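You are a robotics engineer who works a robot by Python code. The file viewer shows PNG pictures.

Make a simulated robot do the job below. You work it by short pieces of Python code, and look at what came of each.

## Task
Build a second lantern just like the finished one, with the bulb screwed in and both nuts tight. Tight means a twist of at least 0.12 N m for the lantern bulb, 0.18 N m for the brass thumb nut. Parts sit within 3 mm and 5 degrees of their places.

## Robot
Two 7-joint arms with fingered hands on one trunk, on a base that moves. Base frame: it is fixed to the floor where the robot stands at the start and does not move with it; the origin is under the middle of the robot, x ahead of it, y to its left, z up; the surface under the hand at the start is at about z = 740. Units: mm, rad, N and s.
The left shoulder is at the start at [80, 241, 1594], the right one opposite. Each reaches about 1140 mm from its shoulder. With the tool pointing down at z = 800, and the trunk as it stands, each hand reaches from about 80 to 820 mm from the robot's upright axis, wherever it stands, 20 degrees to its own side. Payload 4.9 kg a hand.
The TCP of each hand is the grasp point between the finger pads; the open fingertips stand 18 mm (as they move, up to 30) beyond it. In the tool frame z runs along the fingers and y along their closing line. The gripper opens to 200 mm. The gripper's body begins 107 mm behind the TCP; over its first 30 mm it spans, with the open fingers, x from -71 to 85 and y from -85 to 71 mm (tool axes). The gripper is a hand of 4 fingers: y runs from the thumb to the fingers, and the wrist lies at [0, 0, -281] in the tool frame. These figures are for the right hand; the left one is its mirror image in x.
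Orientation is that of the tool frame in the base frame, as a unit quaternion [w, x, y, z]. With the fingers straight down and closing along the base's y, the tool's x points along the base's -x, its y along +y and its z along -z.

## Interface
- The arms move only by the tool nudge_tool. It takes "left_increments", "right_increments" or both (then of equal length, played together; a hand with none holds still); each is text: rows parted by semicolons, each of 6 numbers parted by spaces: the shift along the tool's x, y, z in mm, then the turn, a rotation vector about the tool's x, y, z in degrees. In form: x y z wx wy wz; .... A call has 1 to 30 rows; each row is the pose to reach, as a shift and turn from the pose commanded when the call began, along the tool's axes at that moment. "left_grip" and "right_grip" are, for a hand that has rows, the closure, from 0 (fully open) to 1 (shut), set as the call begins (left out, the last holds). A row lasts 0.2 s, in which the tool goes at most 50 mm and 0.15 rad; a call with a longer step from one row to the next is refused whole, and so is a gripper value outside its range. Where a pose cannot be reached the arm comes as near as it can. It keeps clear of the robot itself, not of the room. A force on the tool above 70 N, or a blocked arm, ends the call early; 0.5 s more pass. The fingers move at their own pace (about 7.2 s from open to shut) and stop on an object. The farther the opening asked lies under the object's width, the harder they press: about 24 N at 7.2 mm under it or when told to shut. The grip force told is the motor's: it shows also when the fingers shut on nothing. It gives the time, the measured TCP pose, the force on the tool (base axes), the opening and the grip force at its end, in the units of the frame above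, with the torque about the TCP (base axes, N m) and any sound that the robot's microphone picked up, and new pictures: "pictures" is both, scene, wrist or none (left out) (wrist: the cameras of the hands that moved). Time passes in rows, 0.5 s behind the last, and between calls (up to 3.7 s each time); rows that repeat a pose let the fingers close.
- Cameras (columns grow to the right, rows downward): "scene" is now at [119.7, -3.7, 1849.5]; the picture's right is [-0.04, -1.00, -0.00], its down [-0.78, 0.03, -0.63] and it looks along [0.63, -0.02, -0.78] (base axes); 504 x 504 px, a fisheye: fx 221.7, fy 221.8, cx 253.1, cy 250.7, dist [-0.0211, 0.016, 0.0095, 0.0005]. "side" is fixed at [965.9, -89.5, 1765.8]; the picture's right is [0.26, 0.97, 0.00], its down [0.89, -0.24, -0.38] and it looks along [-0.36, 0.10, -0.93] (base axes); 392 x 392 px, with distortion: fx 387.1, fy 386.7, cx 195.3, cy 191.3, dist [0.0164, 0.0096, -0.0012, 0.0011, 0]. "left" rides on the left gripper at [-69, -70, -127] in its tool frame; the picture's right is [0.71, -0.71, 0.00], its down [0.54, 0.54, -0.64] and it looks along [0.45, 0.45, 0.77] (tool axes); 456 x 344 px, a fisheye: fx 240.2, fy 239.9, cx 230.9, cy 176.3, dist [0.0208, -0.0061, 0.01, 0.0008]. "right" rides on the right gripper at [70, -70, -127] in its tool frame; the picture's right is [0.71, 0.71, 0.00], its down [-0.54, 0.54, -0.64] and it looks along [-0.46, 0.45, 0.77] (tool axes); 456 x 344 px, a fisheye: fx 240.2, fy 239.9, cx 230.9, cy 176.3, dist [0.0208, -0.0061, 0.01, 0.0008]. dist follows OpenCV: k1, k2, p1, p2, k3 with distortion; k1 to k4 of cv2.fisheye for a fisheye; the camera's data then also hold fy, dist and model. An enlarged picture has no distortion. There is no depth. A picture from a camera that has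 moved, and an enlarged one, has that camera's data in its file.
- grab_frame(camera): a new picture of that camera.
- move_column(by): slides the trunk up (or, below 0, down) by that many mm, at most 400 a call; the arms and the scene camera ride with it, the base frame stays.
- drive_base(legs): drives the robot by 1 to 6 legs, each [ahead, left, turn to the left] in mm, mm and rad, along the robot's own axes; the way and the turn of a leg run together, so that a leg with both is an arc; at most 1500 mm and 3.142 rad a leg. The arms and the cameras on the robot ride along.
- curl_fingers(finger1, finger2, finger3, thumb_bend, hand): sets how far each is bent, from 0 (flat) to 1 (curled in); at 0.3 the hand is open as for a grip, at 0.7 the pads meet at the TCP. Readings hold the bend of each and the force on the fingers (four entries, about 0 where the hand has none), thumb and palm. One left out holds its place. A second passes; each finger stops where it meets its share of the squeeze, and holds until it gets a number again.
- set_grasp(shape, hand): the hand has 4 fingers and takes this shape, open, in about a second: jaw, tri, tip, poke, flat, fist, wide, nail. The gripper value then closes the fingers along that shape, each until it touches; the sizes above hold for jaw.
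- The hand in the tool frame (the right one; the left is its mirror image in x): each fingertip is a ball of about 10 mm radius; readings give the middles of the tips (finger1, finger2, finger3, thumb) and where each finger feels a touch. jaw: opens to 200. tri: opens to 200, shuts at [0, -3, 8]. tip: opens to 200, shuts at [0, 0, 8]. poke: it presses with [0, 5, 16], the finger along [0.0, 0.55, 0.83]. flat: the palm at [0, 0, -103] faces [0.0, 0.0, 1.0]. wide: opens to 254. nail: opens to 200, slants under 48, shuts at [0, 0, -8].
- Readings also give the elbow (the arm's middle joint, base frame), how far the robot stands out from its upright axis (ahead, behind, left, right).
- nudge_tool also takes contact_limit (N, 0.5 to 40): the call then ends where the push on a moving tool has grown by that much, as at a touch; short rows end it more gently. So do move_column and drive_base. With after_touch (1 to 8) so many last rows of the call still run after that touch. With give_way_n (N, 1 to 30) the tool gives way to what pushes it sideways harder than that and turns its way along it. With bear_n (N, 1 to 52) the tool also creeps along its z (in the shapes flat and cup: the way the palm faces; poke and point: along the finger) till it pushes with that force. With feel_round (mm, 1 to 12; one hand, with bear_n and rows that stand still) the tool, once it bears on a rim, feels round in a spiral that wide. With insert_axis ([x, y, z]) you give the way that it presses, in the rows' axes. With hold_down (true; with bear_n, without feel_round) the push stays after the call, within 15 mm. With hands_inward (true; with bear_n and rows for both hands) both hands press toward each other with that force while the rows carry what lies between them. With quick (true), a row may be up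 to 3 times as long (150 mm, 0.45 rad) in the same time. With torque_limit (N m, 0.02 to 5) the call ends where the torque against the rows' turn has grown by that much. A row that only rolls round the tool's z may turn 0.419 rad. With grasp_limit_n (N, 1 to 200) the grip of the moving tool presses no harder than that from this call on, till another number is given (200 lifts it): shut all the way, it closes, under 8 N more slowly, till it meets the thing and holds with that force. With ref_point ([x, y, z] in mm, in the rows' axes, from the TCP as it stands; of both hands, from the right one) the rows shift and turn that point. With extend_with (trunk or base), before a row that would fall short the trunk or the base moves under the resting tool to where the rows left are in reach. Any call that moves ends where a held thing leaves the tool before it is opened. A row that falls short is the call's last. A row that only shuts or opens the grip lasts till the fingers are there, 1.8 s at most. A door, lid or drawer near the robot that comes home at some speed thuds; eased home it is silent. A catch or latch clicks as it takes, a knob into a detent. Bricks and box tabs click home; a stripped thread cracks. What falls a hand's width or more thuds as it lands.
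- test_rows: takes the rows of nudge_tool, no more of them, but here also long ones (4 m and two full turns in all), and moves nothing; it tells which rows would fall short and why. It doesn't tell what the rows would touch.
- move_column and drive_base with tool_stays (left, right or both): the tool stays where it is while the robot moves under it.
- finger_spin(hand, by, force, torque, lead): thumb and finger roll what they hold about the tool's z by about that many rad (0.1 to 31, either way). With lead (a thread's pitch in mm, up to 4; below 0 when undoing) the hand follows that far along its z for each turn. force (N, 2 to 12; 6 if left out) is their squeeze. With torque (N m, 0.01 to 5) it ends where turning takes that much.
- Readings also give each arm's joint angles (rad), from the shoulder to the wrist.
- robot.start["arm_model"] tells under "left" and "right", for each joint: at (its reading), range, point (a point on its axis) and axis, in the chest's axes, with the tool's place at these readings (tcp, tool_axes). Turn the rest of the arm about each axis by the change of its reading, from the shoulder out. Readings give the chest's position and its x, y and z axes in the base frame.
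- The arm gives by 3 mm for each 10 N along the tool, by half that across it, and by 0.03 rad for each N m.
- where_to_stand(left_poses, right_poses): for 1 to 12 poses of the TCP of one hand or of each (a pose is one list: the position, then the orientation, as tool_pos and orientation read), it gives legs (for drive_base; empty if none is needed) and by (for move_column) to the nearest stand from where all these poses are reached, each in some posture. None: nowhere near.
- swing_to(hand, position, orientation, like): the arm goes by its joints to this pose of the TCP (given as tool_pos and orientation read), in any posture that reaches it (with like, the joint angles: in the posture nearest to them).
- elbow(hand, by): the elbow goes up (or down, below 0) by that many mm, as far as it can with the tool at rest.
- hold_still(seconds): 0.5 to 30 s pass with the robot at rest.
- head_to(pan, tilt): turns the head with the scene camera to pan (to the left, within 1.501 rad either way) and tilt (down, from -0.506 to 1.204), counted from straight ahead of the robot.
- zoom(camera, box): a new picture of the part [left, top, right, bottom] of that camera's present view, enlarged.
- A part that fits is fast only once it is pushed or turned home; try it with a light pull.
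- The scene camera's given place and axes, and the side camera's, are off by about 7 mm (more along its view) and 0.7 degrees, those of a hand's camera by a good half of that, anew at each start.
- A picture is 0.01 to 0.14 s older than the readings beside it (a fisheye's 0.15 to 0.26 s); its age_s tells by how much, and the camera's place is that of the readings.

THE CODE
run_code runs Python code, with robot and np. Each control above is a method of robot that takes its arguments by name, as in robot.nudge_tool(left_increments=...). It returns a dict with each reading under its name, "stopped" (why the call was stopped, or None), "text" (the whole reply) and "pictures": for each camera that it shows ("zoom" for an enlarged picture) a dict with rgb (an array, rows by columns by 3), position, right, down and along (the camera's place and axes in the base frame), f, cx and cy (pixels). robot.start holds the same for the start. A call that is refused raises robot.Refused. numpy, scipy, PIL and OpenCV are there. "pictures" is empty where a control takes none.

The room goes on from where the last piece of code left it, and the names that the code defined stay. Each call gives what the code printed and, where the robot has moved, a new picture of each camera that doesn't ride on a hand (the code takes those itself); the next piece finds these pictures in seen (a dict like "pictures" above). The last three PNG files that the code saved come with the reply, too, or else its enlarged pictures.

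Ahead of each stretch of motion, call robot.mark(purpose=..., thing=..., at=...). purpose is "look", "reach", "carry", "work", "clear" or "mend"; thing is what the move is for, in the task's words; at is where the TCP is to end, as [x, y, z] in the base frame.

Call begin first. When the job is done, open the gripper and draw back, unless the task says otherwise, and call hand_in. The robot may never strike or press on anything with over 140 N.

Request:
begin()

```text
The code runs in /workdir/runs/start0.
time_s: 0.0
left_tool_pos: [641.9, 216.3, 1030.4]
left_orientation: [-0.001, 0.0, 1.0, 0.0]
left_force: [0.4, 0.1, -0.7]
left_moment: [0.02, 0.01, 0.0]
left_width: 199.9
left_finger_force: 0.0
left_shape: jaw
left_bend: [0.3, 0.3, 0.3, 0.3]
left_finger forces: [0.0, 0.1, 0.0, 0.1, 0.1, 0.1]
left_fingertips: [[-110.2, 0.3, 8.3], [0.7, 109.6, 8.4], [110.2, -0.4, 7.0], [0.5, -109.4, 7.5]]
left_joint angles: [-0.065, 0.286, 0.024, 1.723, -0.007, -2.005, 1.607]
left_elbow: [244.1, 230.8, 1176.6]
right_tool_pos: [718.3, -274.4, 1075.9]
right_orientation: [0.0, 0.0, 1.0, 0.0]
right_force: [-0.1, 0.0, 1.0]
right_moment: [0.01, -0.01, -0.01]
right_width: 199.8
right_finger_force: 0.2
right_shape: jaw
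right_bend: [0.3, 0.3, 0.3, 0.3]
right_finger forces: [0.0, 0.0, 0.1, 0.0, 0.0, 0.0]
right_fingertips: [[108.5, -0.8, 7.1], [0.1, 108.7, 7.8], [-109.1, 0.4, 8.5], [-0.6, -110.0, 8.3]]
right_joint angles: [0.482, 0.553, -0.625, 1.541, 0.34, -1.981, -1.361]
right_elbow: [322.3, -341.6, 1232.2]
trunk travel left (down, up): [-612.0, 228.0]
robot x, y, heading: [-1.9, 2.2, 0.001]
stands out: [839.0, 300.0, 337.0, 416.0]
chest position: [7.4, -0.8, 1594.7]
chest axes: [[1.0, 0.0, -0.0044], [0.0, 1.0, 0.0005], [0.0044, -0.0005, 1.0]]
head pan, tilt: [-0.035, 0.883]
at 0 s; pictures: scene, side
```

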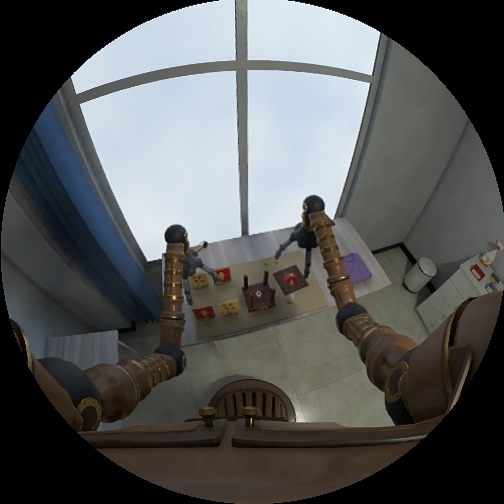

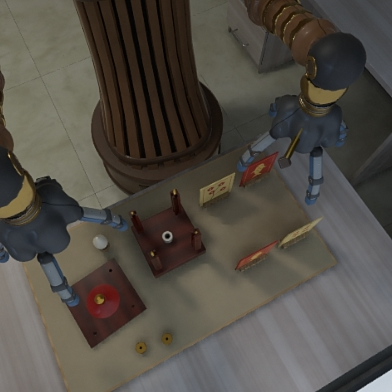

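```python
from PIL import Image
print(robot.start.keys())
z=robot.zoom(camera="scene", box=[160,200,380,360]); 
print(z['text'])
z=robot.zoom(camera="side", box=[50,140,330,380]); 
print(z['text'])
print(robot.start['arm_model'])
```

```text
dict_keys(['stopped', 'text', 'time_s', 'left_tool_pos', 'left_orientation', 'left_force', 'left_moment', 'left_width', 'left_finger_force', 'left_shape', 'left_bend', 'left_finger forces', 'left_fingertips', 'left_joint angles', 'left_elbow', 'right_tool_pos', 'right_orientation', 'right_force', 'right_moment', 'right_width', 'right_finger_force', 'right_shape', 'right_bend', 'right_finger forces', 'right_fingertips', 'right_joint angles', 'right_elbow', 'trunk travel left (down, up)', 'robot x, y, heading', 'stands out', 'chest position', 'chest axes', 'head pan, tilt', 'pictures', 'arm_model'])
1.87 times; it has an f, cx and cy of its own
1.40 times; it has an f, cx and cy of its own
{'left': {'at': [-0.0637, 0.28623, 0.02461, 1.72264, -0.00768, -2.00556, 1.60762], 'range': [[-1.8675, 1.8675], [-1.15192, 2.16421], [-2.56563, 2.56563], [0.03491, 2.56563], [-2.86234, 2.86234], [-2.00713, 2.00713], [-3.00197, 3.00197]], 'point': [[72.6, 241.7, 110.7], [73.0, 241.7, 0.4], [111.4, 239.2, -128.2], [240.6, 231.9, -416.2], [377.6, 226.6, -397.1], [631.1, 217.2, -276.9], [631.6, 217.2, -346.9]], 'axis': [[-0.0044, 0.0005, 1.0], [-0.0637, -0.998, 0.0002], [-0.286, 0.0184, 0.958], [-0.0402, -0.9992, 0.0072], [-0.9031, 0.0332, -0.4281], [-0.0369, -0.9993, 0.0003], [-0.0077, 0.0006, 1.0]], 'slides': [False, False, False, False, False, False, False], 'tcp': [633.2, 217.1, -557.6], 'tool_axes': [[-1.0, 0.0, -0.0077], [0.0, 1.0, -0.0006], [0.0077, -0.0006, -1.0]]}, 'right': {'at': [0.48206, 0.55344, -0.62448, 1.54147, 0.34104, -1.9806, -1.36153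], 'range': [[-1.8675, 1.8675], [-1.15192, 2.16421], [-2.56563, 2.56563], [0.03491, 2.56563], [-2.86234, 2.86234], [-2.00713, 2.00713], [-3.00197, 3.00197]], 'point': [[72.6, -240.1, 110.9], [73.0, -240.2, 0.6], [136.0, -272.9, -113.3], [319.4, -341.1, -361.1], [455.9, -326.2, -343.2], [706.9, -272.6, -229.5], [707.4, -272.7, -299.5]], 'axis': [[0.0044, -0.0005, -1.0], [-0.4635, -0.8861, -0.0016], [0.4694, -0.244, -0.8486], [0.0633, -0.9493, 0.308], [0.8941, 0.191, 0.4051], [0.2079, -0.9782, 0.0024], [0.0076, -0.0008, -1.0]], 'slides': [False, False, False, False, False, False, False], 'tcp': [709.0, -272.9, -510.2], 'tool_axes': [[-1.0, -0.0002, -0.0076], [-0.0001, 1.0, -0.0008], [0.0076, -0.0008, -1.0]]}}
at 0 s; pictures: 002_zoom.png, 003_zoom.png
```

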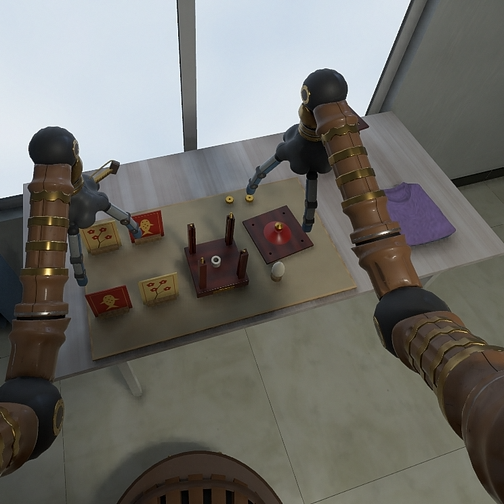

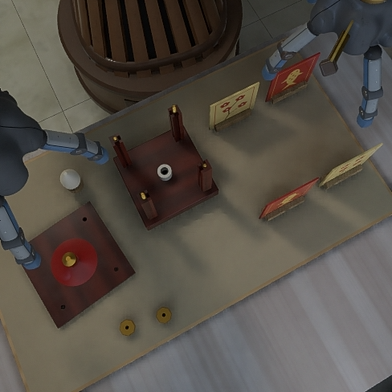

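```python
import cv2
def save(p,name,scale=1):
    im=Image.fromarray(p['rgb'])
    if scale!=1: im=im.resize((int(im.width*scale),int(im.height*scale)),Image.LANCZOS)
    im.save(name)
L=robot.grab_frame(camera='left'); R=robot.grab_frame(camera='right')
print(L['text'],L['pictures']['left'].keys())
save(L['pictures']['left'],'l.png',2); save(R['pictures']['right'],'r.png',2)
print({k:v for k,v in L['pictures']['left'].items() if k!='rgb'})
print({k:v for k,v in z['pictures']['zoom'].items() if k!='rgb'})
```

```text
taken dict_keys(['position', 'right', 'down', 'along', 'f', 'cx', 'cy', 'fy', 'dist', 'model', 'age_s', 'rgb'])
{'position': array([ 711.8,  146.2, 1157.7]), 'right': array([-7.074e-01, -7.068e-01, -7.000e-04]), 'down': array([-0.5415,  0.5414,  0.6432]), 'along': array([-0.4542,  0.4555, -0.7657]), 'f': 240.2, 'cx': 230.9, 'cy': 176.3, 'fy': 239.9, 'dist': array([ 0.0208, -0.0061,  0.01  ,  0.0008]), 'model': 'fisheye', 'age_s': 0.244}
{'position': array([ 965.9,  -89.5, 1765.8]), 'right': array([0.261 , 0.9653, 0.    ]), 'down': array([ 0.8943, -0.2418, -0.3764]), 'along': array([-0.3634,  0.0983, -0.9264]), 'f': 543.2, 'cx': 203.6, 'cy': 108.1, 'age_s': 0.117}
at 0 s; pictures: l.png, r.png
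```

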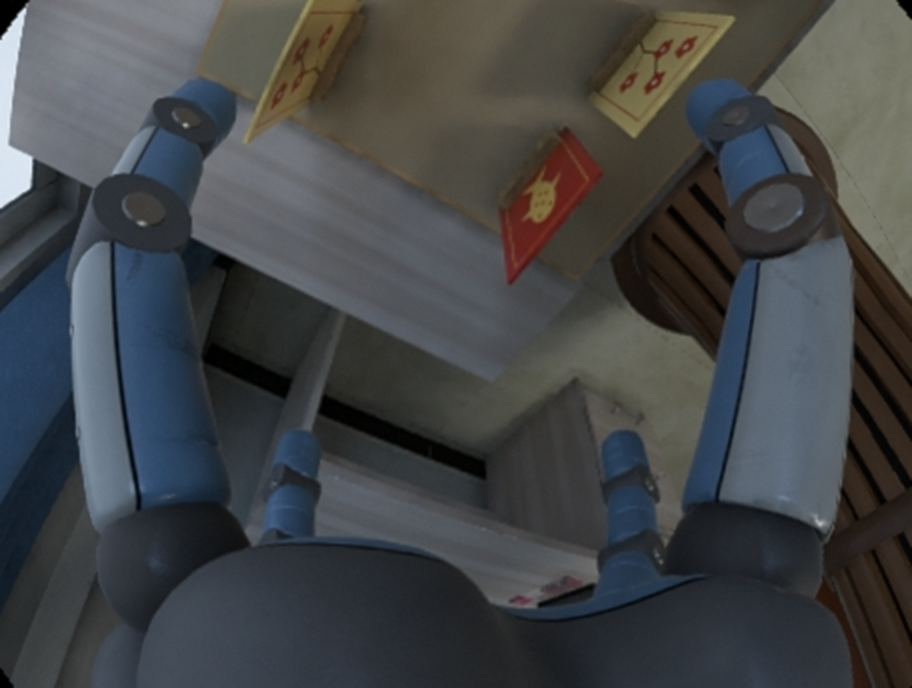

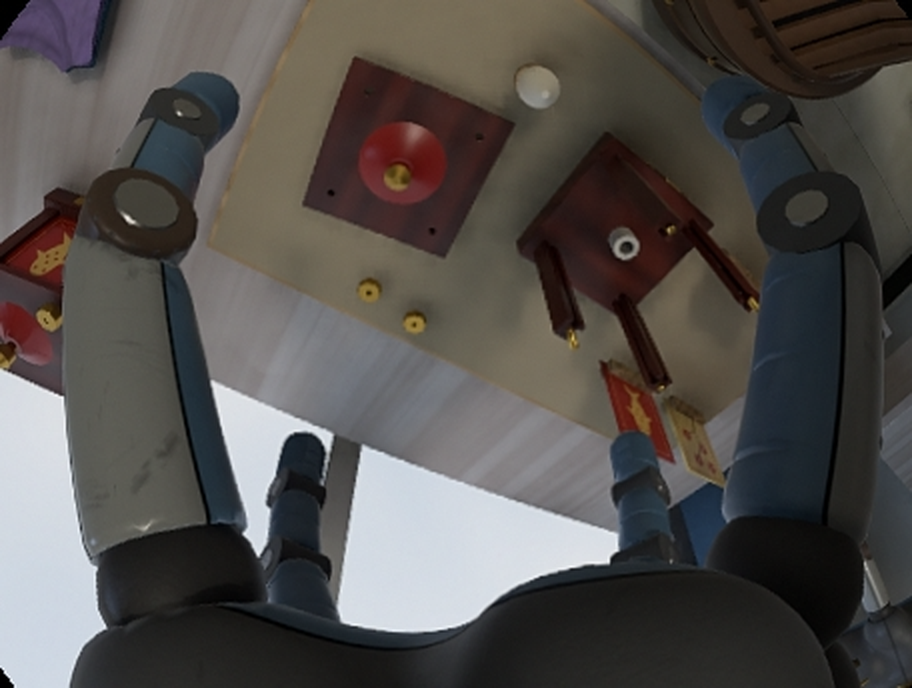

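```python
from scipy.spatial.transform import Rotation as Rot
from PIL import ImageDraw
def Z(cam,box):
    return robot.zoom(camera=cam,box=[int(b) for b in box])['pictures']['zoom']
def ray(p,uv):
    u,v=uv
    fy=p.get('fy',p['f'])
    x=(u-p['cx'])/p['f']; y=(v-p['cy'])/fy
    if 'dist' in p:
        if p['model']=='fisheye':
            td=np.hypot(x,y); k=p['dist']; t=td
            for i in range(20): t=td/(1+k[0]*t**2+k[1]*t**4+k[2]*t**6+k[3]*t**8)
            d=np.array([x/td*np.sin(t),y/td*np.sin(t),np.cos(t)])
        else:
            q=cv2.undistortPoints(np.array([[[x,y]]]),np.eye(3),np.array(p['dist']))[0,0]; d=np.array([q[0],q[1],1])
    else: d=np.array([x,y,1])
    d=d[0]*np.array(p['right'])+d[1]*np.array(p['down'])+d[2]*np.array(p['along'])
    return np.array(p['position']),d/np.linalg.norm(d)
def proj(p,P):
    d=np.array(P,float)-p['position']; c=np.array([d@p['right'],d@p['down'],d@p['along']])
    fy=p.get('fy',p['f'])
    if 'dist' in p and p['model']=='fisheye':
        r=np.hypot(c[0],c[1]); t=np.arctan2(r,c[2]); k=p['dist']; td=t*(1+k[0]*t**2+k[1]*t**4+k[2]*t**6+k[3]*t**8)
        x,y=c[0]/r*td,c[1]/r*td
    elif 'dist' in p:
        x,y=cv2.projectPoints(c[None],np.zeros(3),np.zeros(3),np.eye(3),np.array(p['dist']))[0][0,0]
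    else: x,y=c[0]/c[2],c[1]/c[2]
    return np.array([p['cx']+p['f']*x,p['cy']+fy*y])
def onz(p,uv,z):
    o,d=ray(p,uv); return o+d*(z-o[2])/d[2]
def tri(obs):
    A=np.zeros((3,3)); b=np.zeros(3); rs=[ray(p,uv) for p,uv in obs]
    for o,d in rs:
        M=np.eye(3)-np.outer(d,d); A+=M; b+=M@o
    P=np.linalg.solve(A,b)
    return P,[round(float(np.linalg.norm(np.cross(P-o,d))),1) for o,d in rs]
np.set_printoptions(precision=2,suppress=True)
s1=Z('scene',[235,262,285,316]); save(s1,'a.png',2)
d1=Z('side',[120,180,220,280]); save(d1,'b.png',2.5)
r1=Z('right',[250,55,390,205]); save(r1,'c.png',2.5)
for p in (s1,d1,r1): print(p['rgb'].shape,p['f'])
```

```text
(504, 504, 3) 1880.2
(392, 392, 3) 1516.6
(456, 456, 3) 575.4
at 0 s; pictures: a.png, b.png, c.png
```

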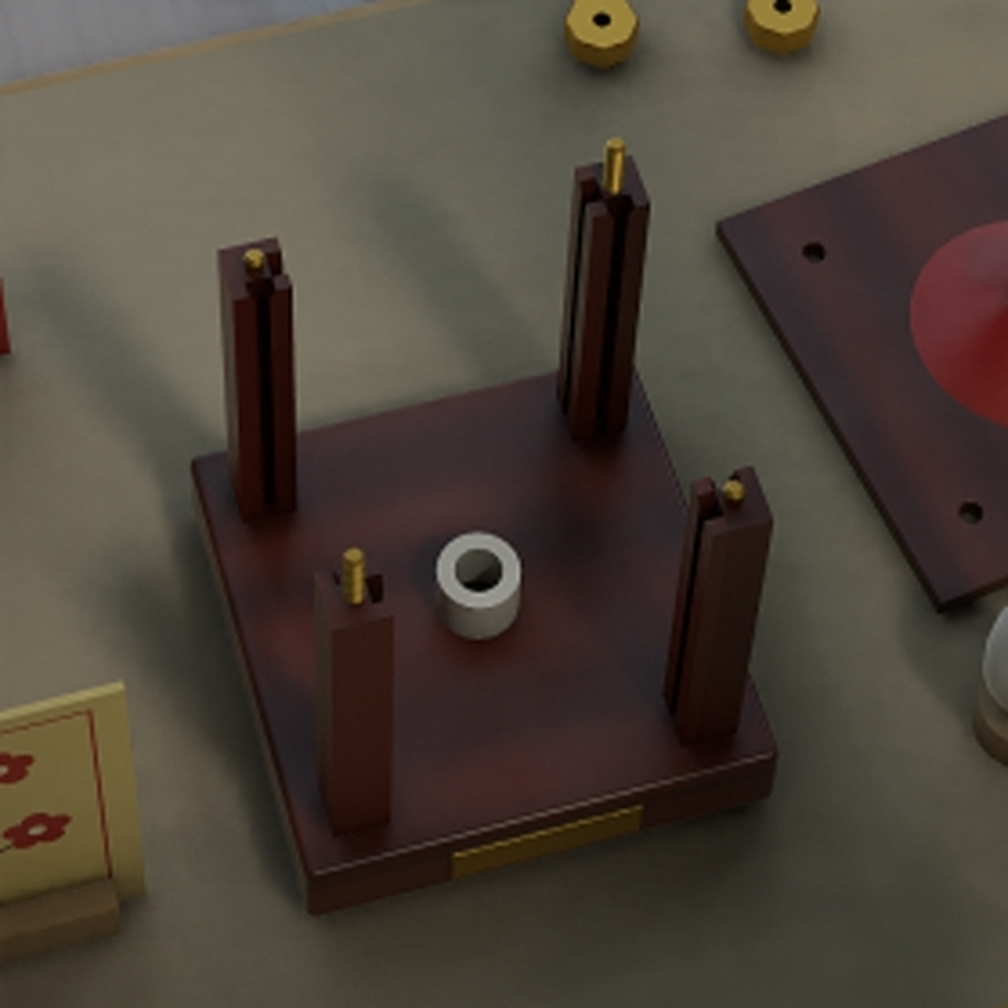

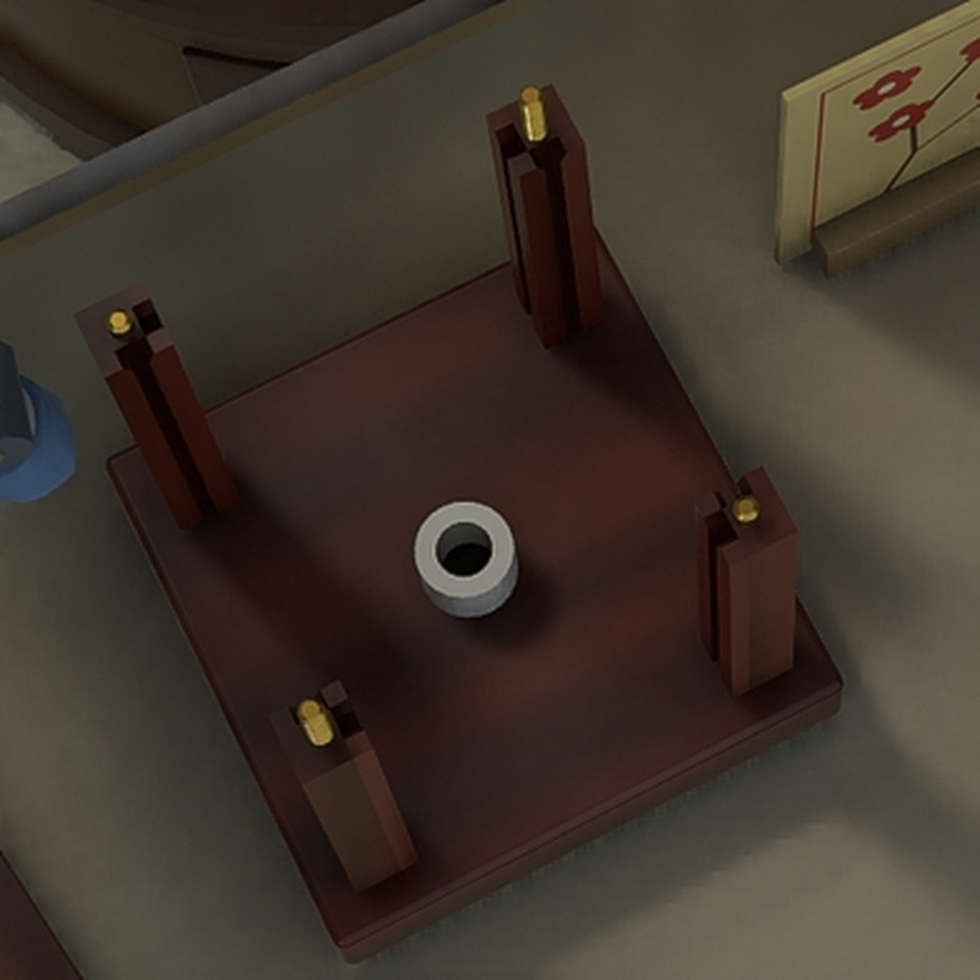

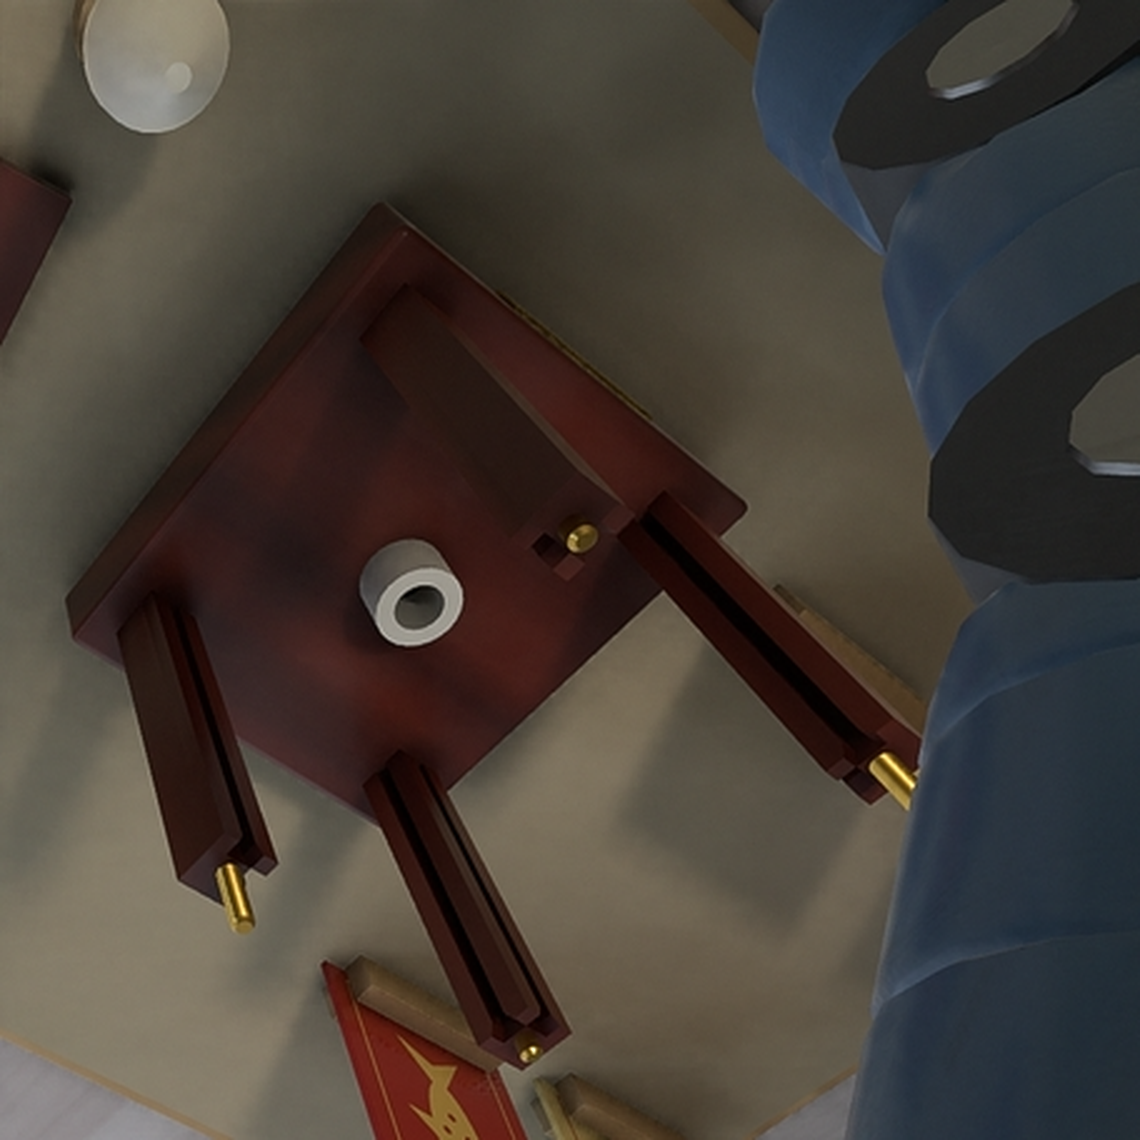

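```python
s2=Z('scene',[186,262,246,322]); save(s2,'a.png',2)
s3=Z('scene',[260,255,314,309]); save(s3,'b.png',2)
d2=Z('side',[195,145,325,275]); save(d2,'c.png',2.5)
```

```text
at 0 s; pictures: a.png, b.png, c.png
```

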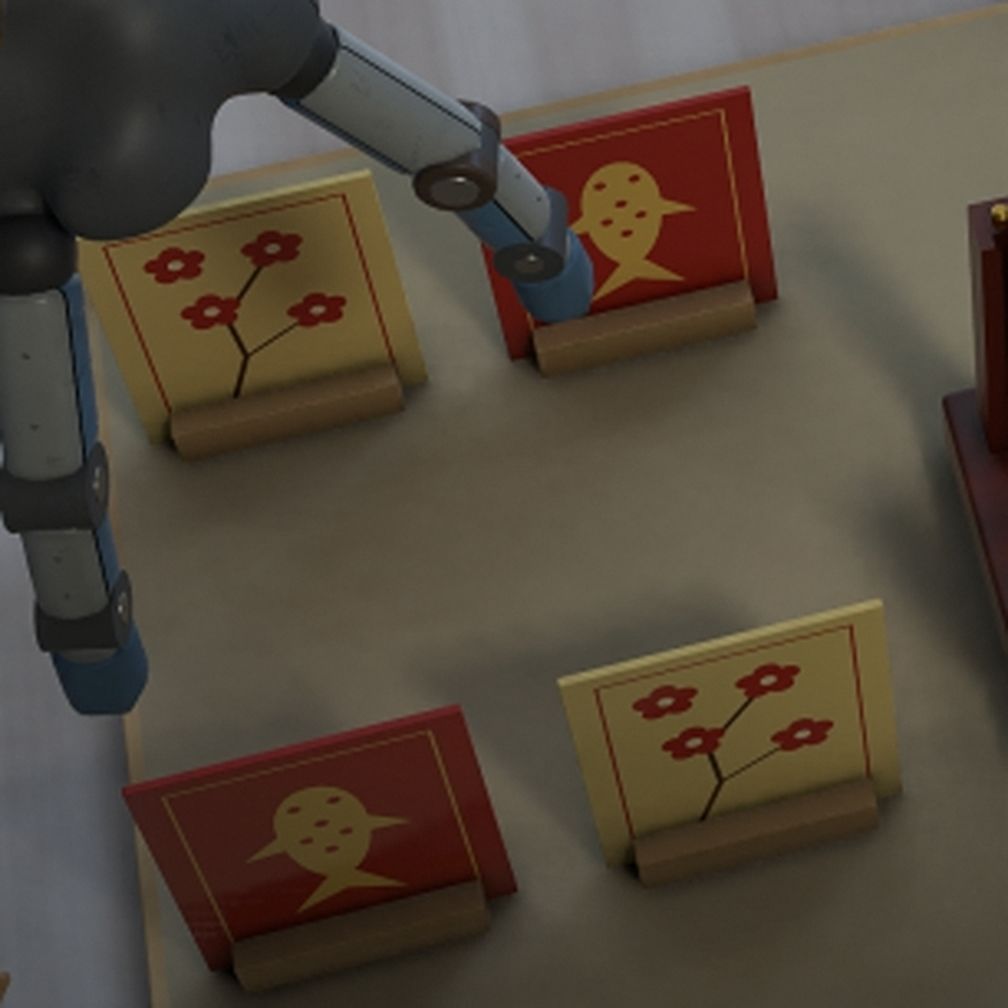

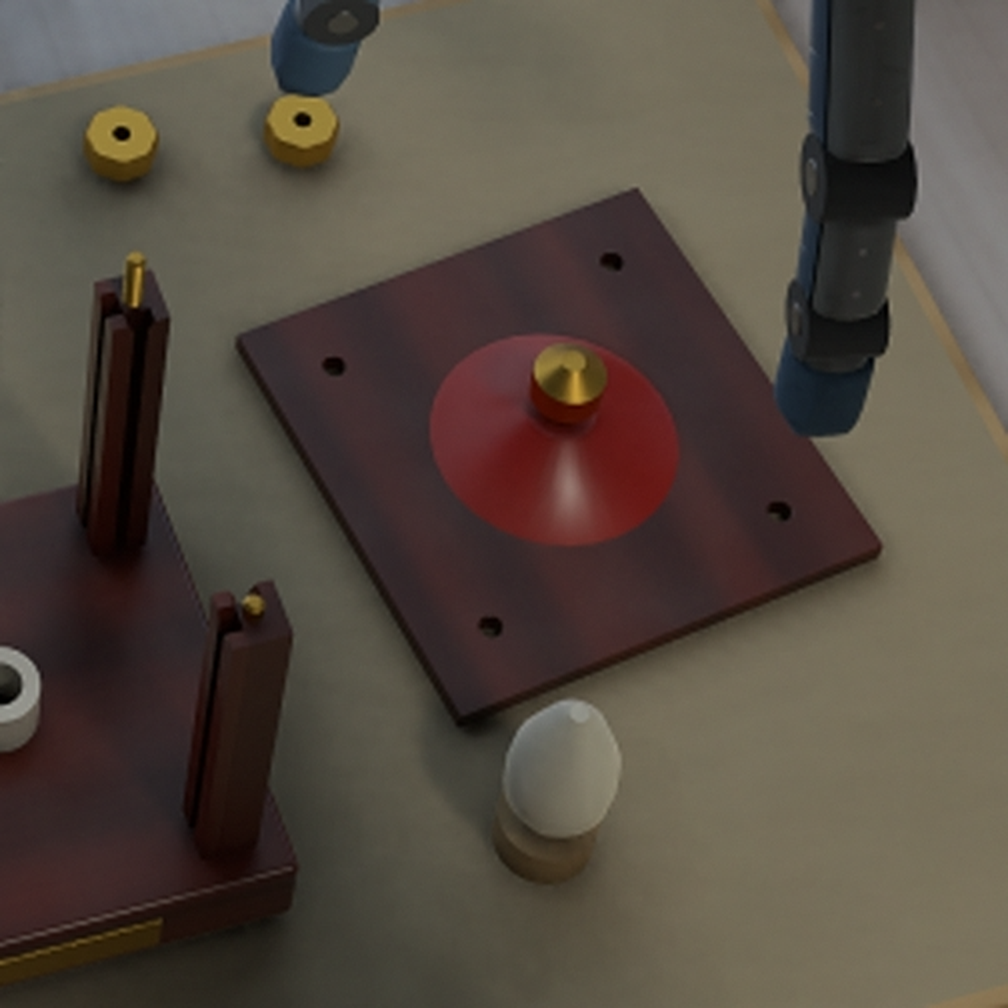

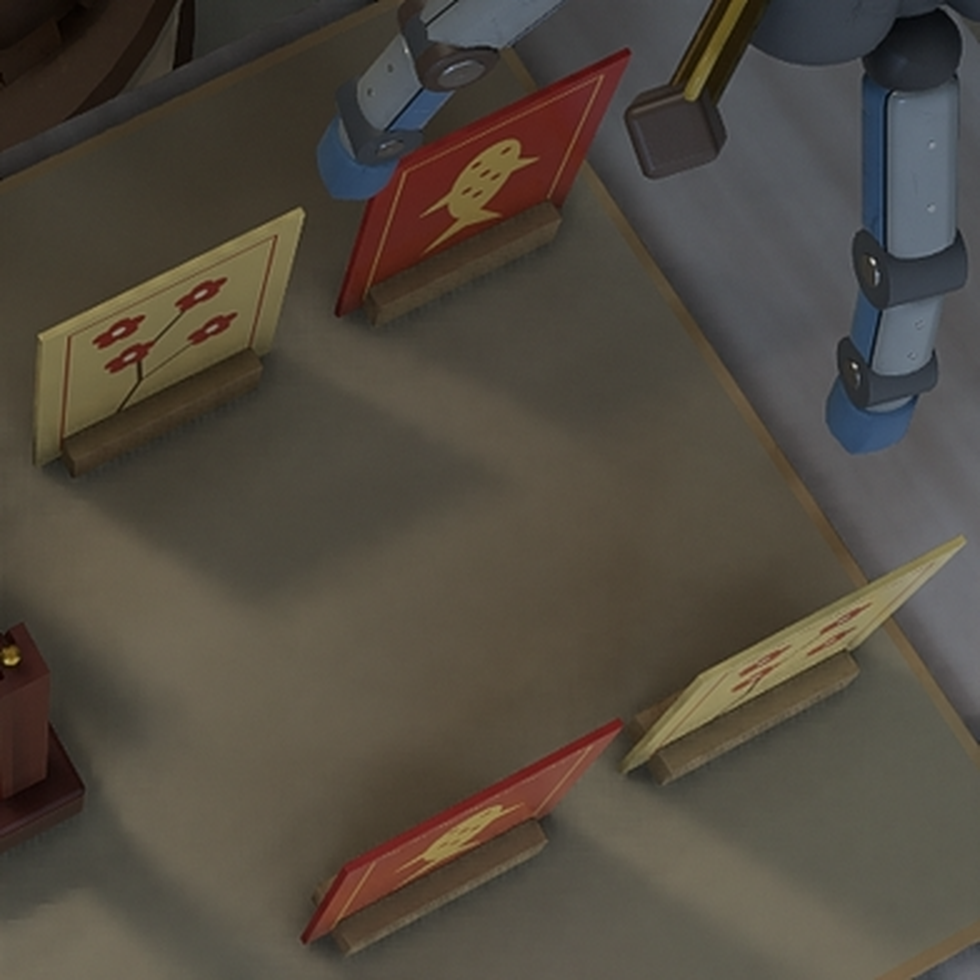

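```python
r2=Z('right',[0,85,100,205]); save(r2,'a.png',2)
s4=Z('scene',[300,205,360,265]); save(s4,'b.png',2)
r3=Z('right',[140,20,300,180]); save(r3,'c.png',2.5)
```

```text
at 0 s; pictures: a.png, b.png, c.png
```

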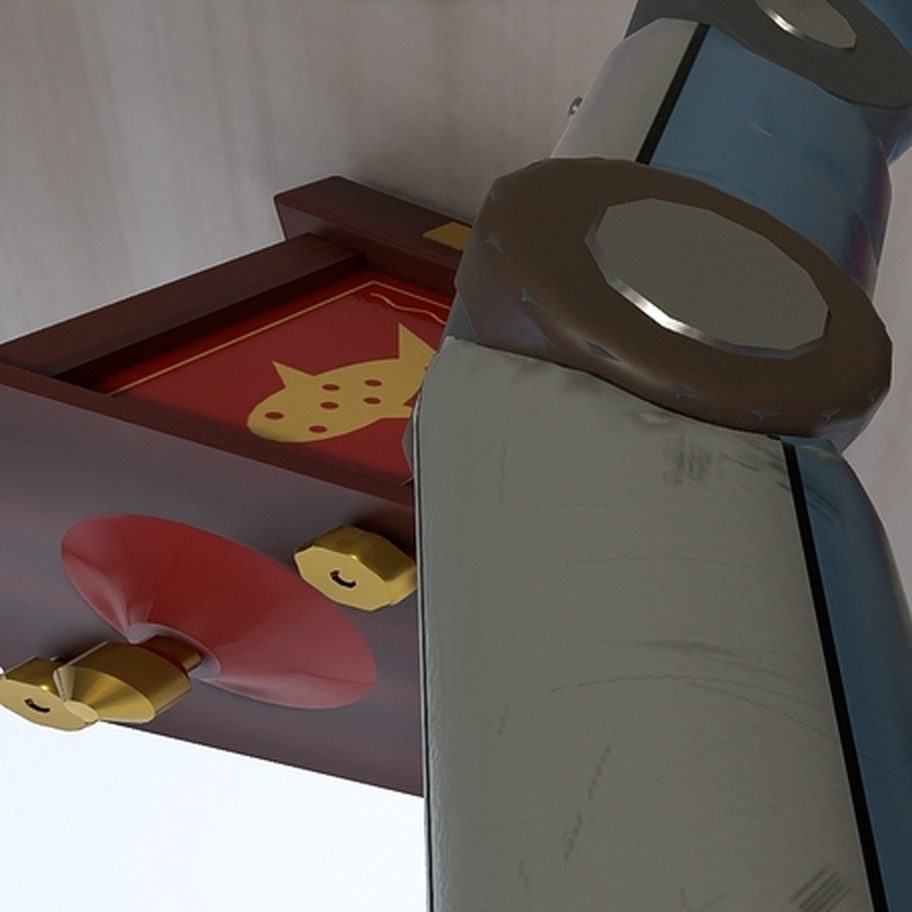

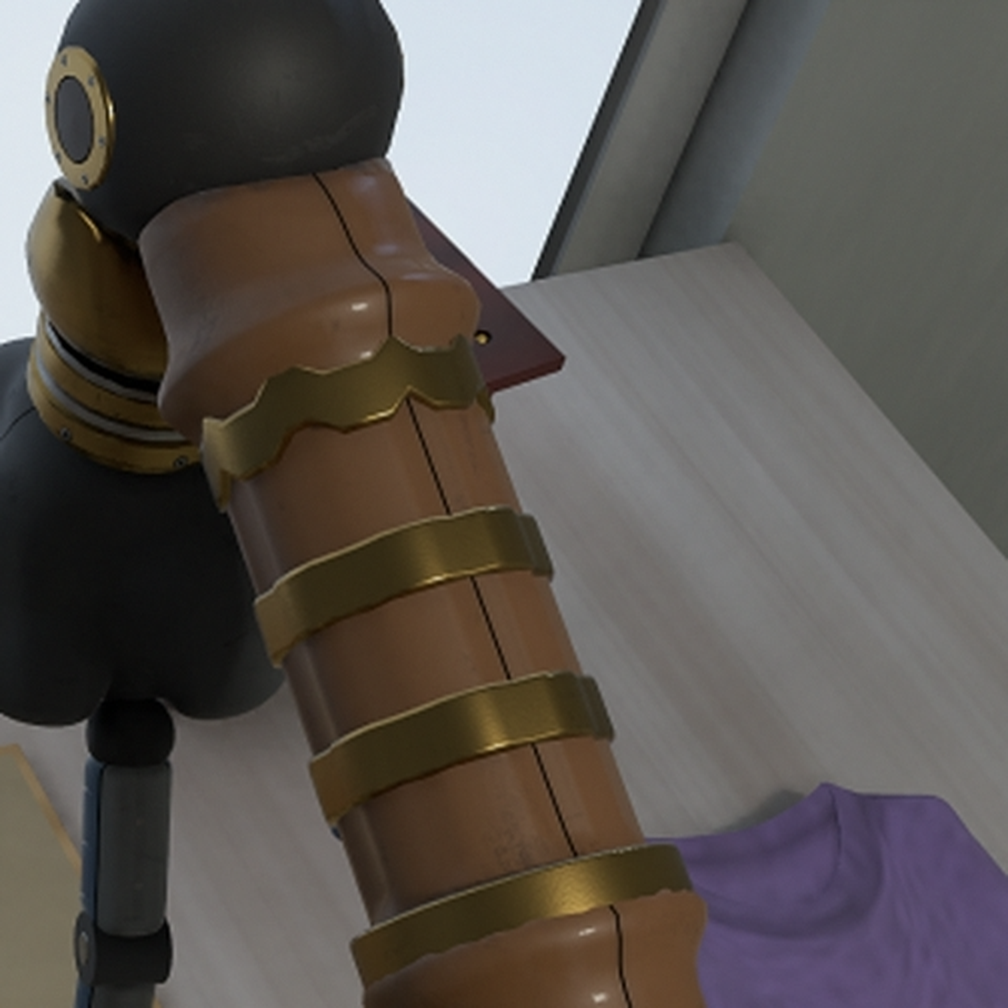

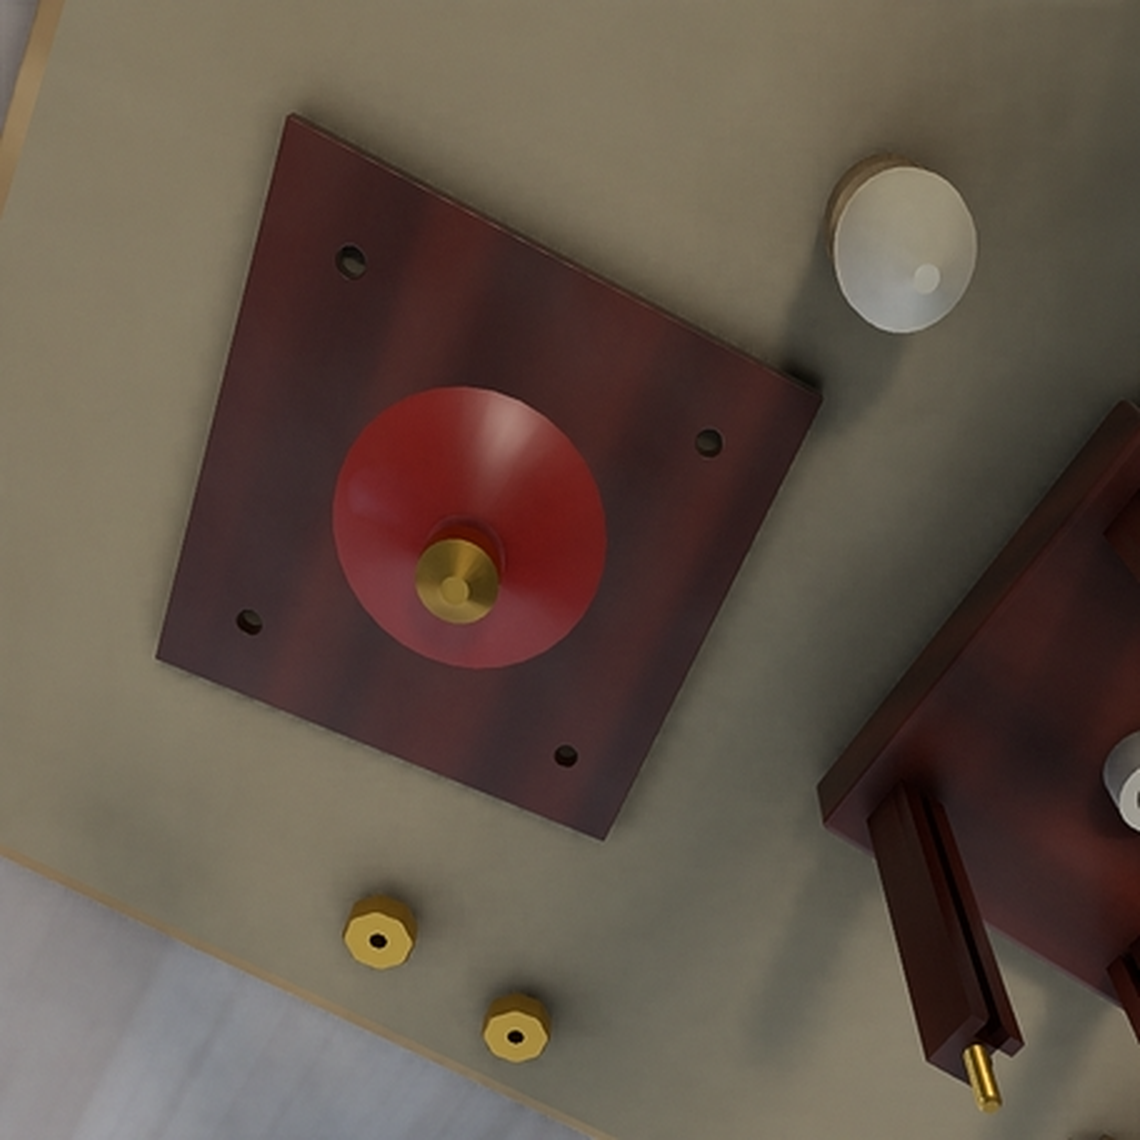

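```python
def U(x,y,s): return ((x+0.5)/s-0.5,(y+0.5)/s-0.5)
state=dict(robot.start)
def q2R(q): return Rot.from_quat([q[1],q[2],q[3],q[0]]).as_matrix()
def R2q(R):
    q=Rot.from_matrix(R).as_quat(); return [q[3],q[0],q[1],q[2]]
def pose(h): return np.array(state[h+'_tool_pos'],float), q2R(state[h+'_orientation'])
def tag(p,cam):
    p['cam']=cam; p['poses']={h:pose(h) for h in('left','right')}; p['t']=state['time_s']
    p['Rm']=p['poses'][cam][1] if cam in('left','right') else np.eye(3)
    return p
def Z(cam,box):
    return tag(robot.zoom(camera=cam,box=[int(round(b)) for b in box])['pictures']['zoom'],cam)
def G(cam): return tag(robot.grab_frame(camera=cam)['pictures'][cam],cam)
for p in (s1,s2,s3,s4): tag(p,'scene')
for p in (d1,d2): tag(p,'side')
for p in (r1,r2,r3): tag(p,'right')
OBS=[]
def add(p,s,**k):
    for n,(x,y) in k.items(): OBS.append((n,p,U(x,y,s)))
add(s1,2,sFL=(353,555),sBR=(616,145),pBL=(254,257),pFR=(734,487),sock=(479,569),cFL=(308,873),cFR=(775,752),cBL=(193,462),nut1=(602,20),nut2=(783,6),hBL=(814,252),hFL=(970,512))
add(d1,2.5,sFL=(530,95),sBR=(311,709),pFR=(119,319),pBL=(746,506),sock=(465,549),cFR=(108,461),cBR=(342,946),cBL=(842,685))
add(r1,2.5,pFR=(583,539),sBR=(243,927),pBL=(532,1054),sock=(419,606),cFR=(406,231),cFL=(746,507),cBR=(75,638),bulb=(178,76))
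add(s3,2,hBR=(611,261),hFR=(779,511),bulb=(580,712),knob=(573,360))
add(r3,2.5,hFR=(351,262),hFL=(708,443),hBR=(249,622),hBL=(566,756),knob=(454,590),nut1=(515,1037),nut2=(378,941))
add(s2,2,A1=(881,603),A2=(559,681),B1=(460,708),B2=(124,790),C1=(749,89),D1=(371,173))
add(d2,2.5,A1=(38,336),A2=(303,210),B2=(629,50),C1=(343,865),C2=(620,721),D1=(708,673),D2=(964,538))
for n in sorted(set(o[0] for o in OBS)):
    ob=[(p,uv) for m,p,uv in OBS if m==n]
    if len(ob)>1: print(n,*tri(ob))
d3=Z('side',[60,230,190,360]); save(d3,'a.png',2.5)
l1=Z('left',[230,0,380,150]); save(l1,'b.png',2.5)
l2=Z('left',[110,0,210,100]); save(l2,'c.png',2)
```

```text
A1 [609.31  36.03 860.  ] [17.4, 17.4]
A2 [586.63 136.03 858.07] [16.8, 16.8]
B2 [555.76 265.9  856.14] [16.5, 16.5]
C1 [806.77  82.54 858.13] [18.7, 18.7]
D1 [777.08 214.   855.08] [16.6, 16.6]
bulb [ 652.85 -239.79  799.33] [10.9, 10.9]
cBL [740.17  18.89 756.93] [18.0, 18.0]
cBR [ 772.51 -141.53  775.44] [4.3, 4.3]
cFL [594.56  -1.79 751.12] [7.1, 7.1]
cFR [ 627.31 -161.63  762.4 ] [18.2, 16.1, 4.3]
hBL [ 852.07 -189.38  690.27] [6.4, 6.4]
hBR [ 910.47 -305.28  663.19] [8.6, 8.6]
hFL [ 732.69 -232.58  707.95] [10.4, 10.4]
hFR [ 776.19 -344.03  703.39] [13.2, 13.2]
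knob [ 818.06 -267.36  739.45] [9.2, 9.2]
nut1 [ 962.56 -117.17  693.4 ] [1.0, 1.0]
nut2 [ 974.41 -188.78  681.11] [2.1, 2.1]
pBL [725.86  -4.49 904.41] [17.6, 18.1, 1.0]
pFR [ 641.58 -139.08  905.57] [17.4, 16.4, 3.4]
sBR [ 751.63 -113.73  919.87] [18.0, 17.6, 0.6]
sFL [617.62 -30.14 919.38] [17.1, 17.1]
sock [683.8  -71.7  782.38] [17.8, 17.1, 1.7]
at 0 s; pictures: a.png, b.png, c.png
```

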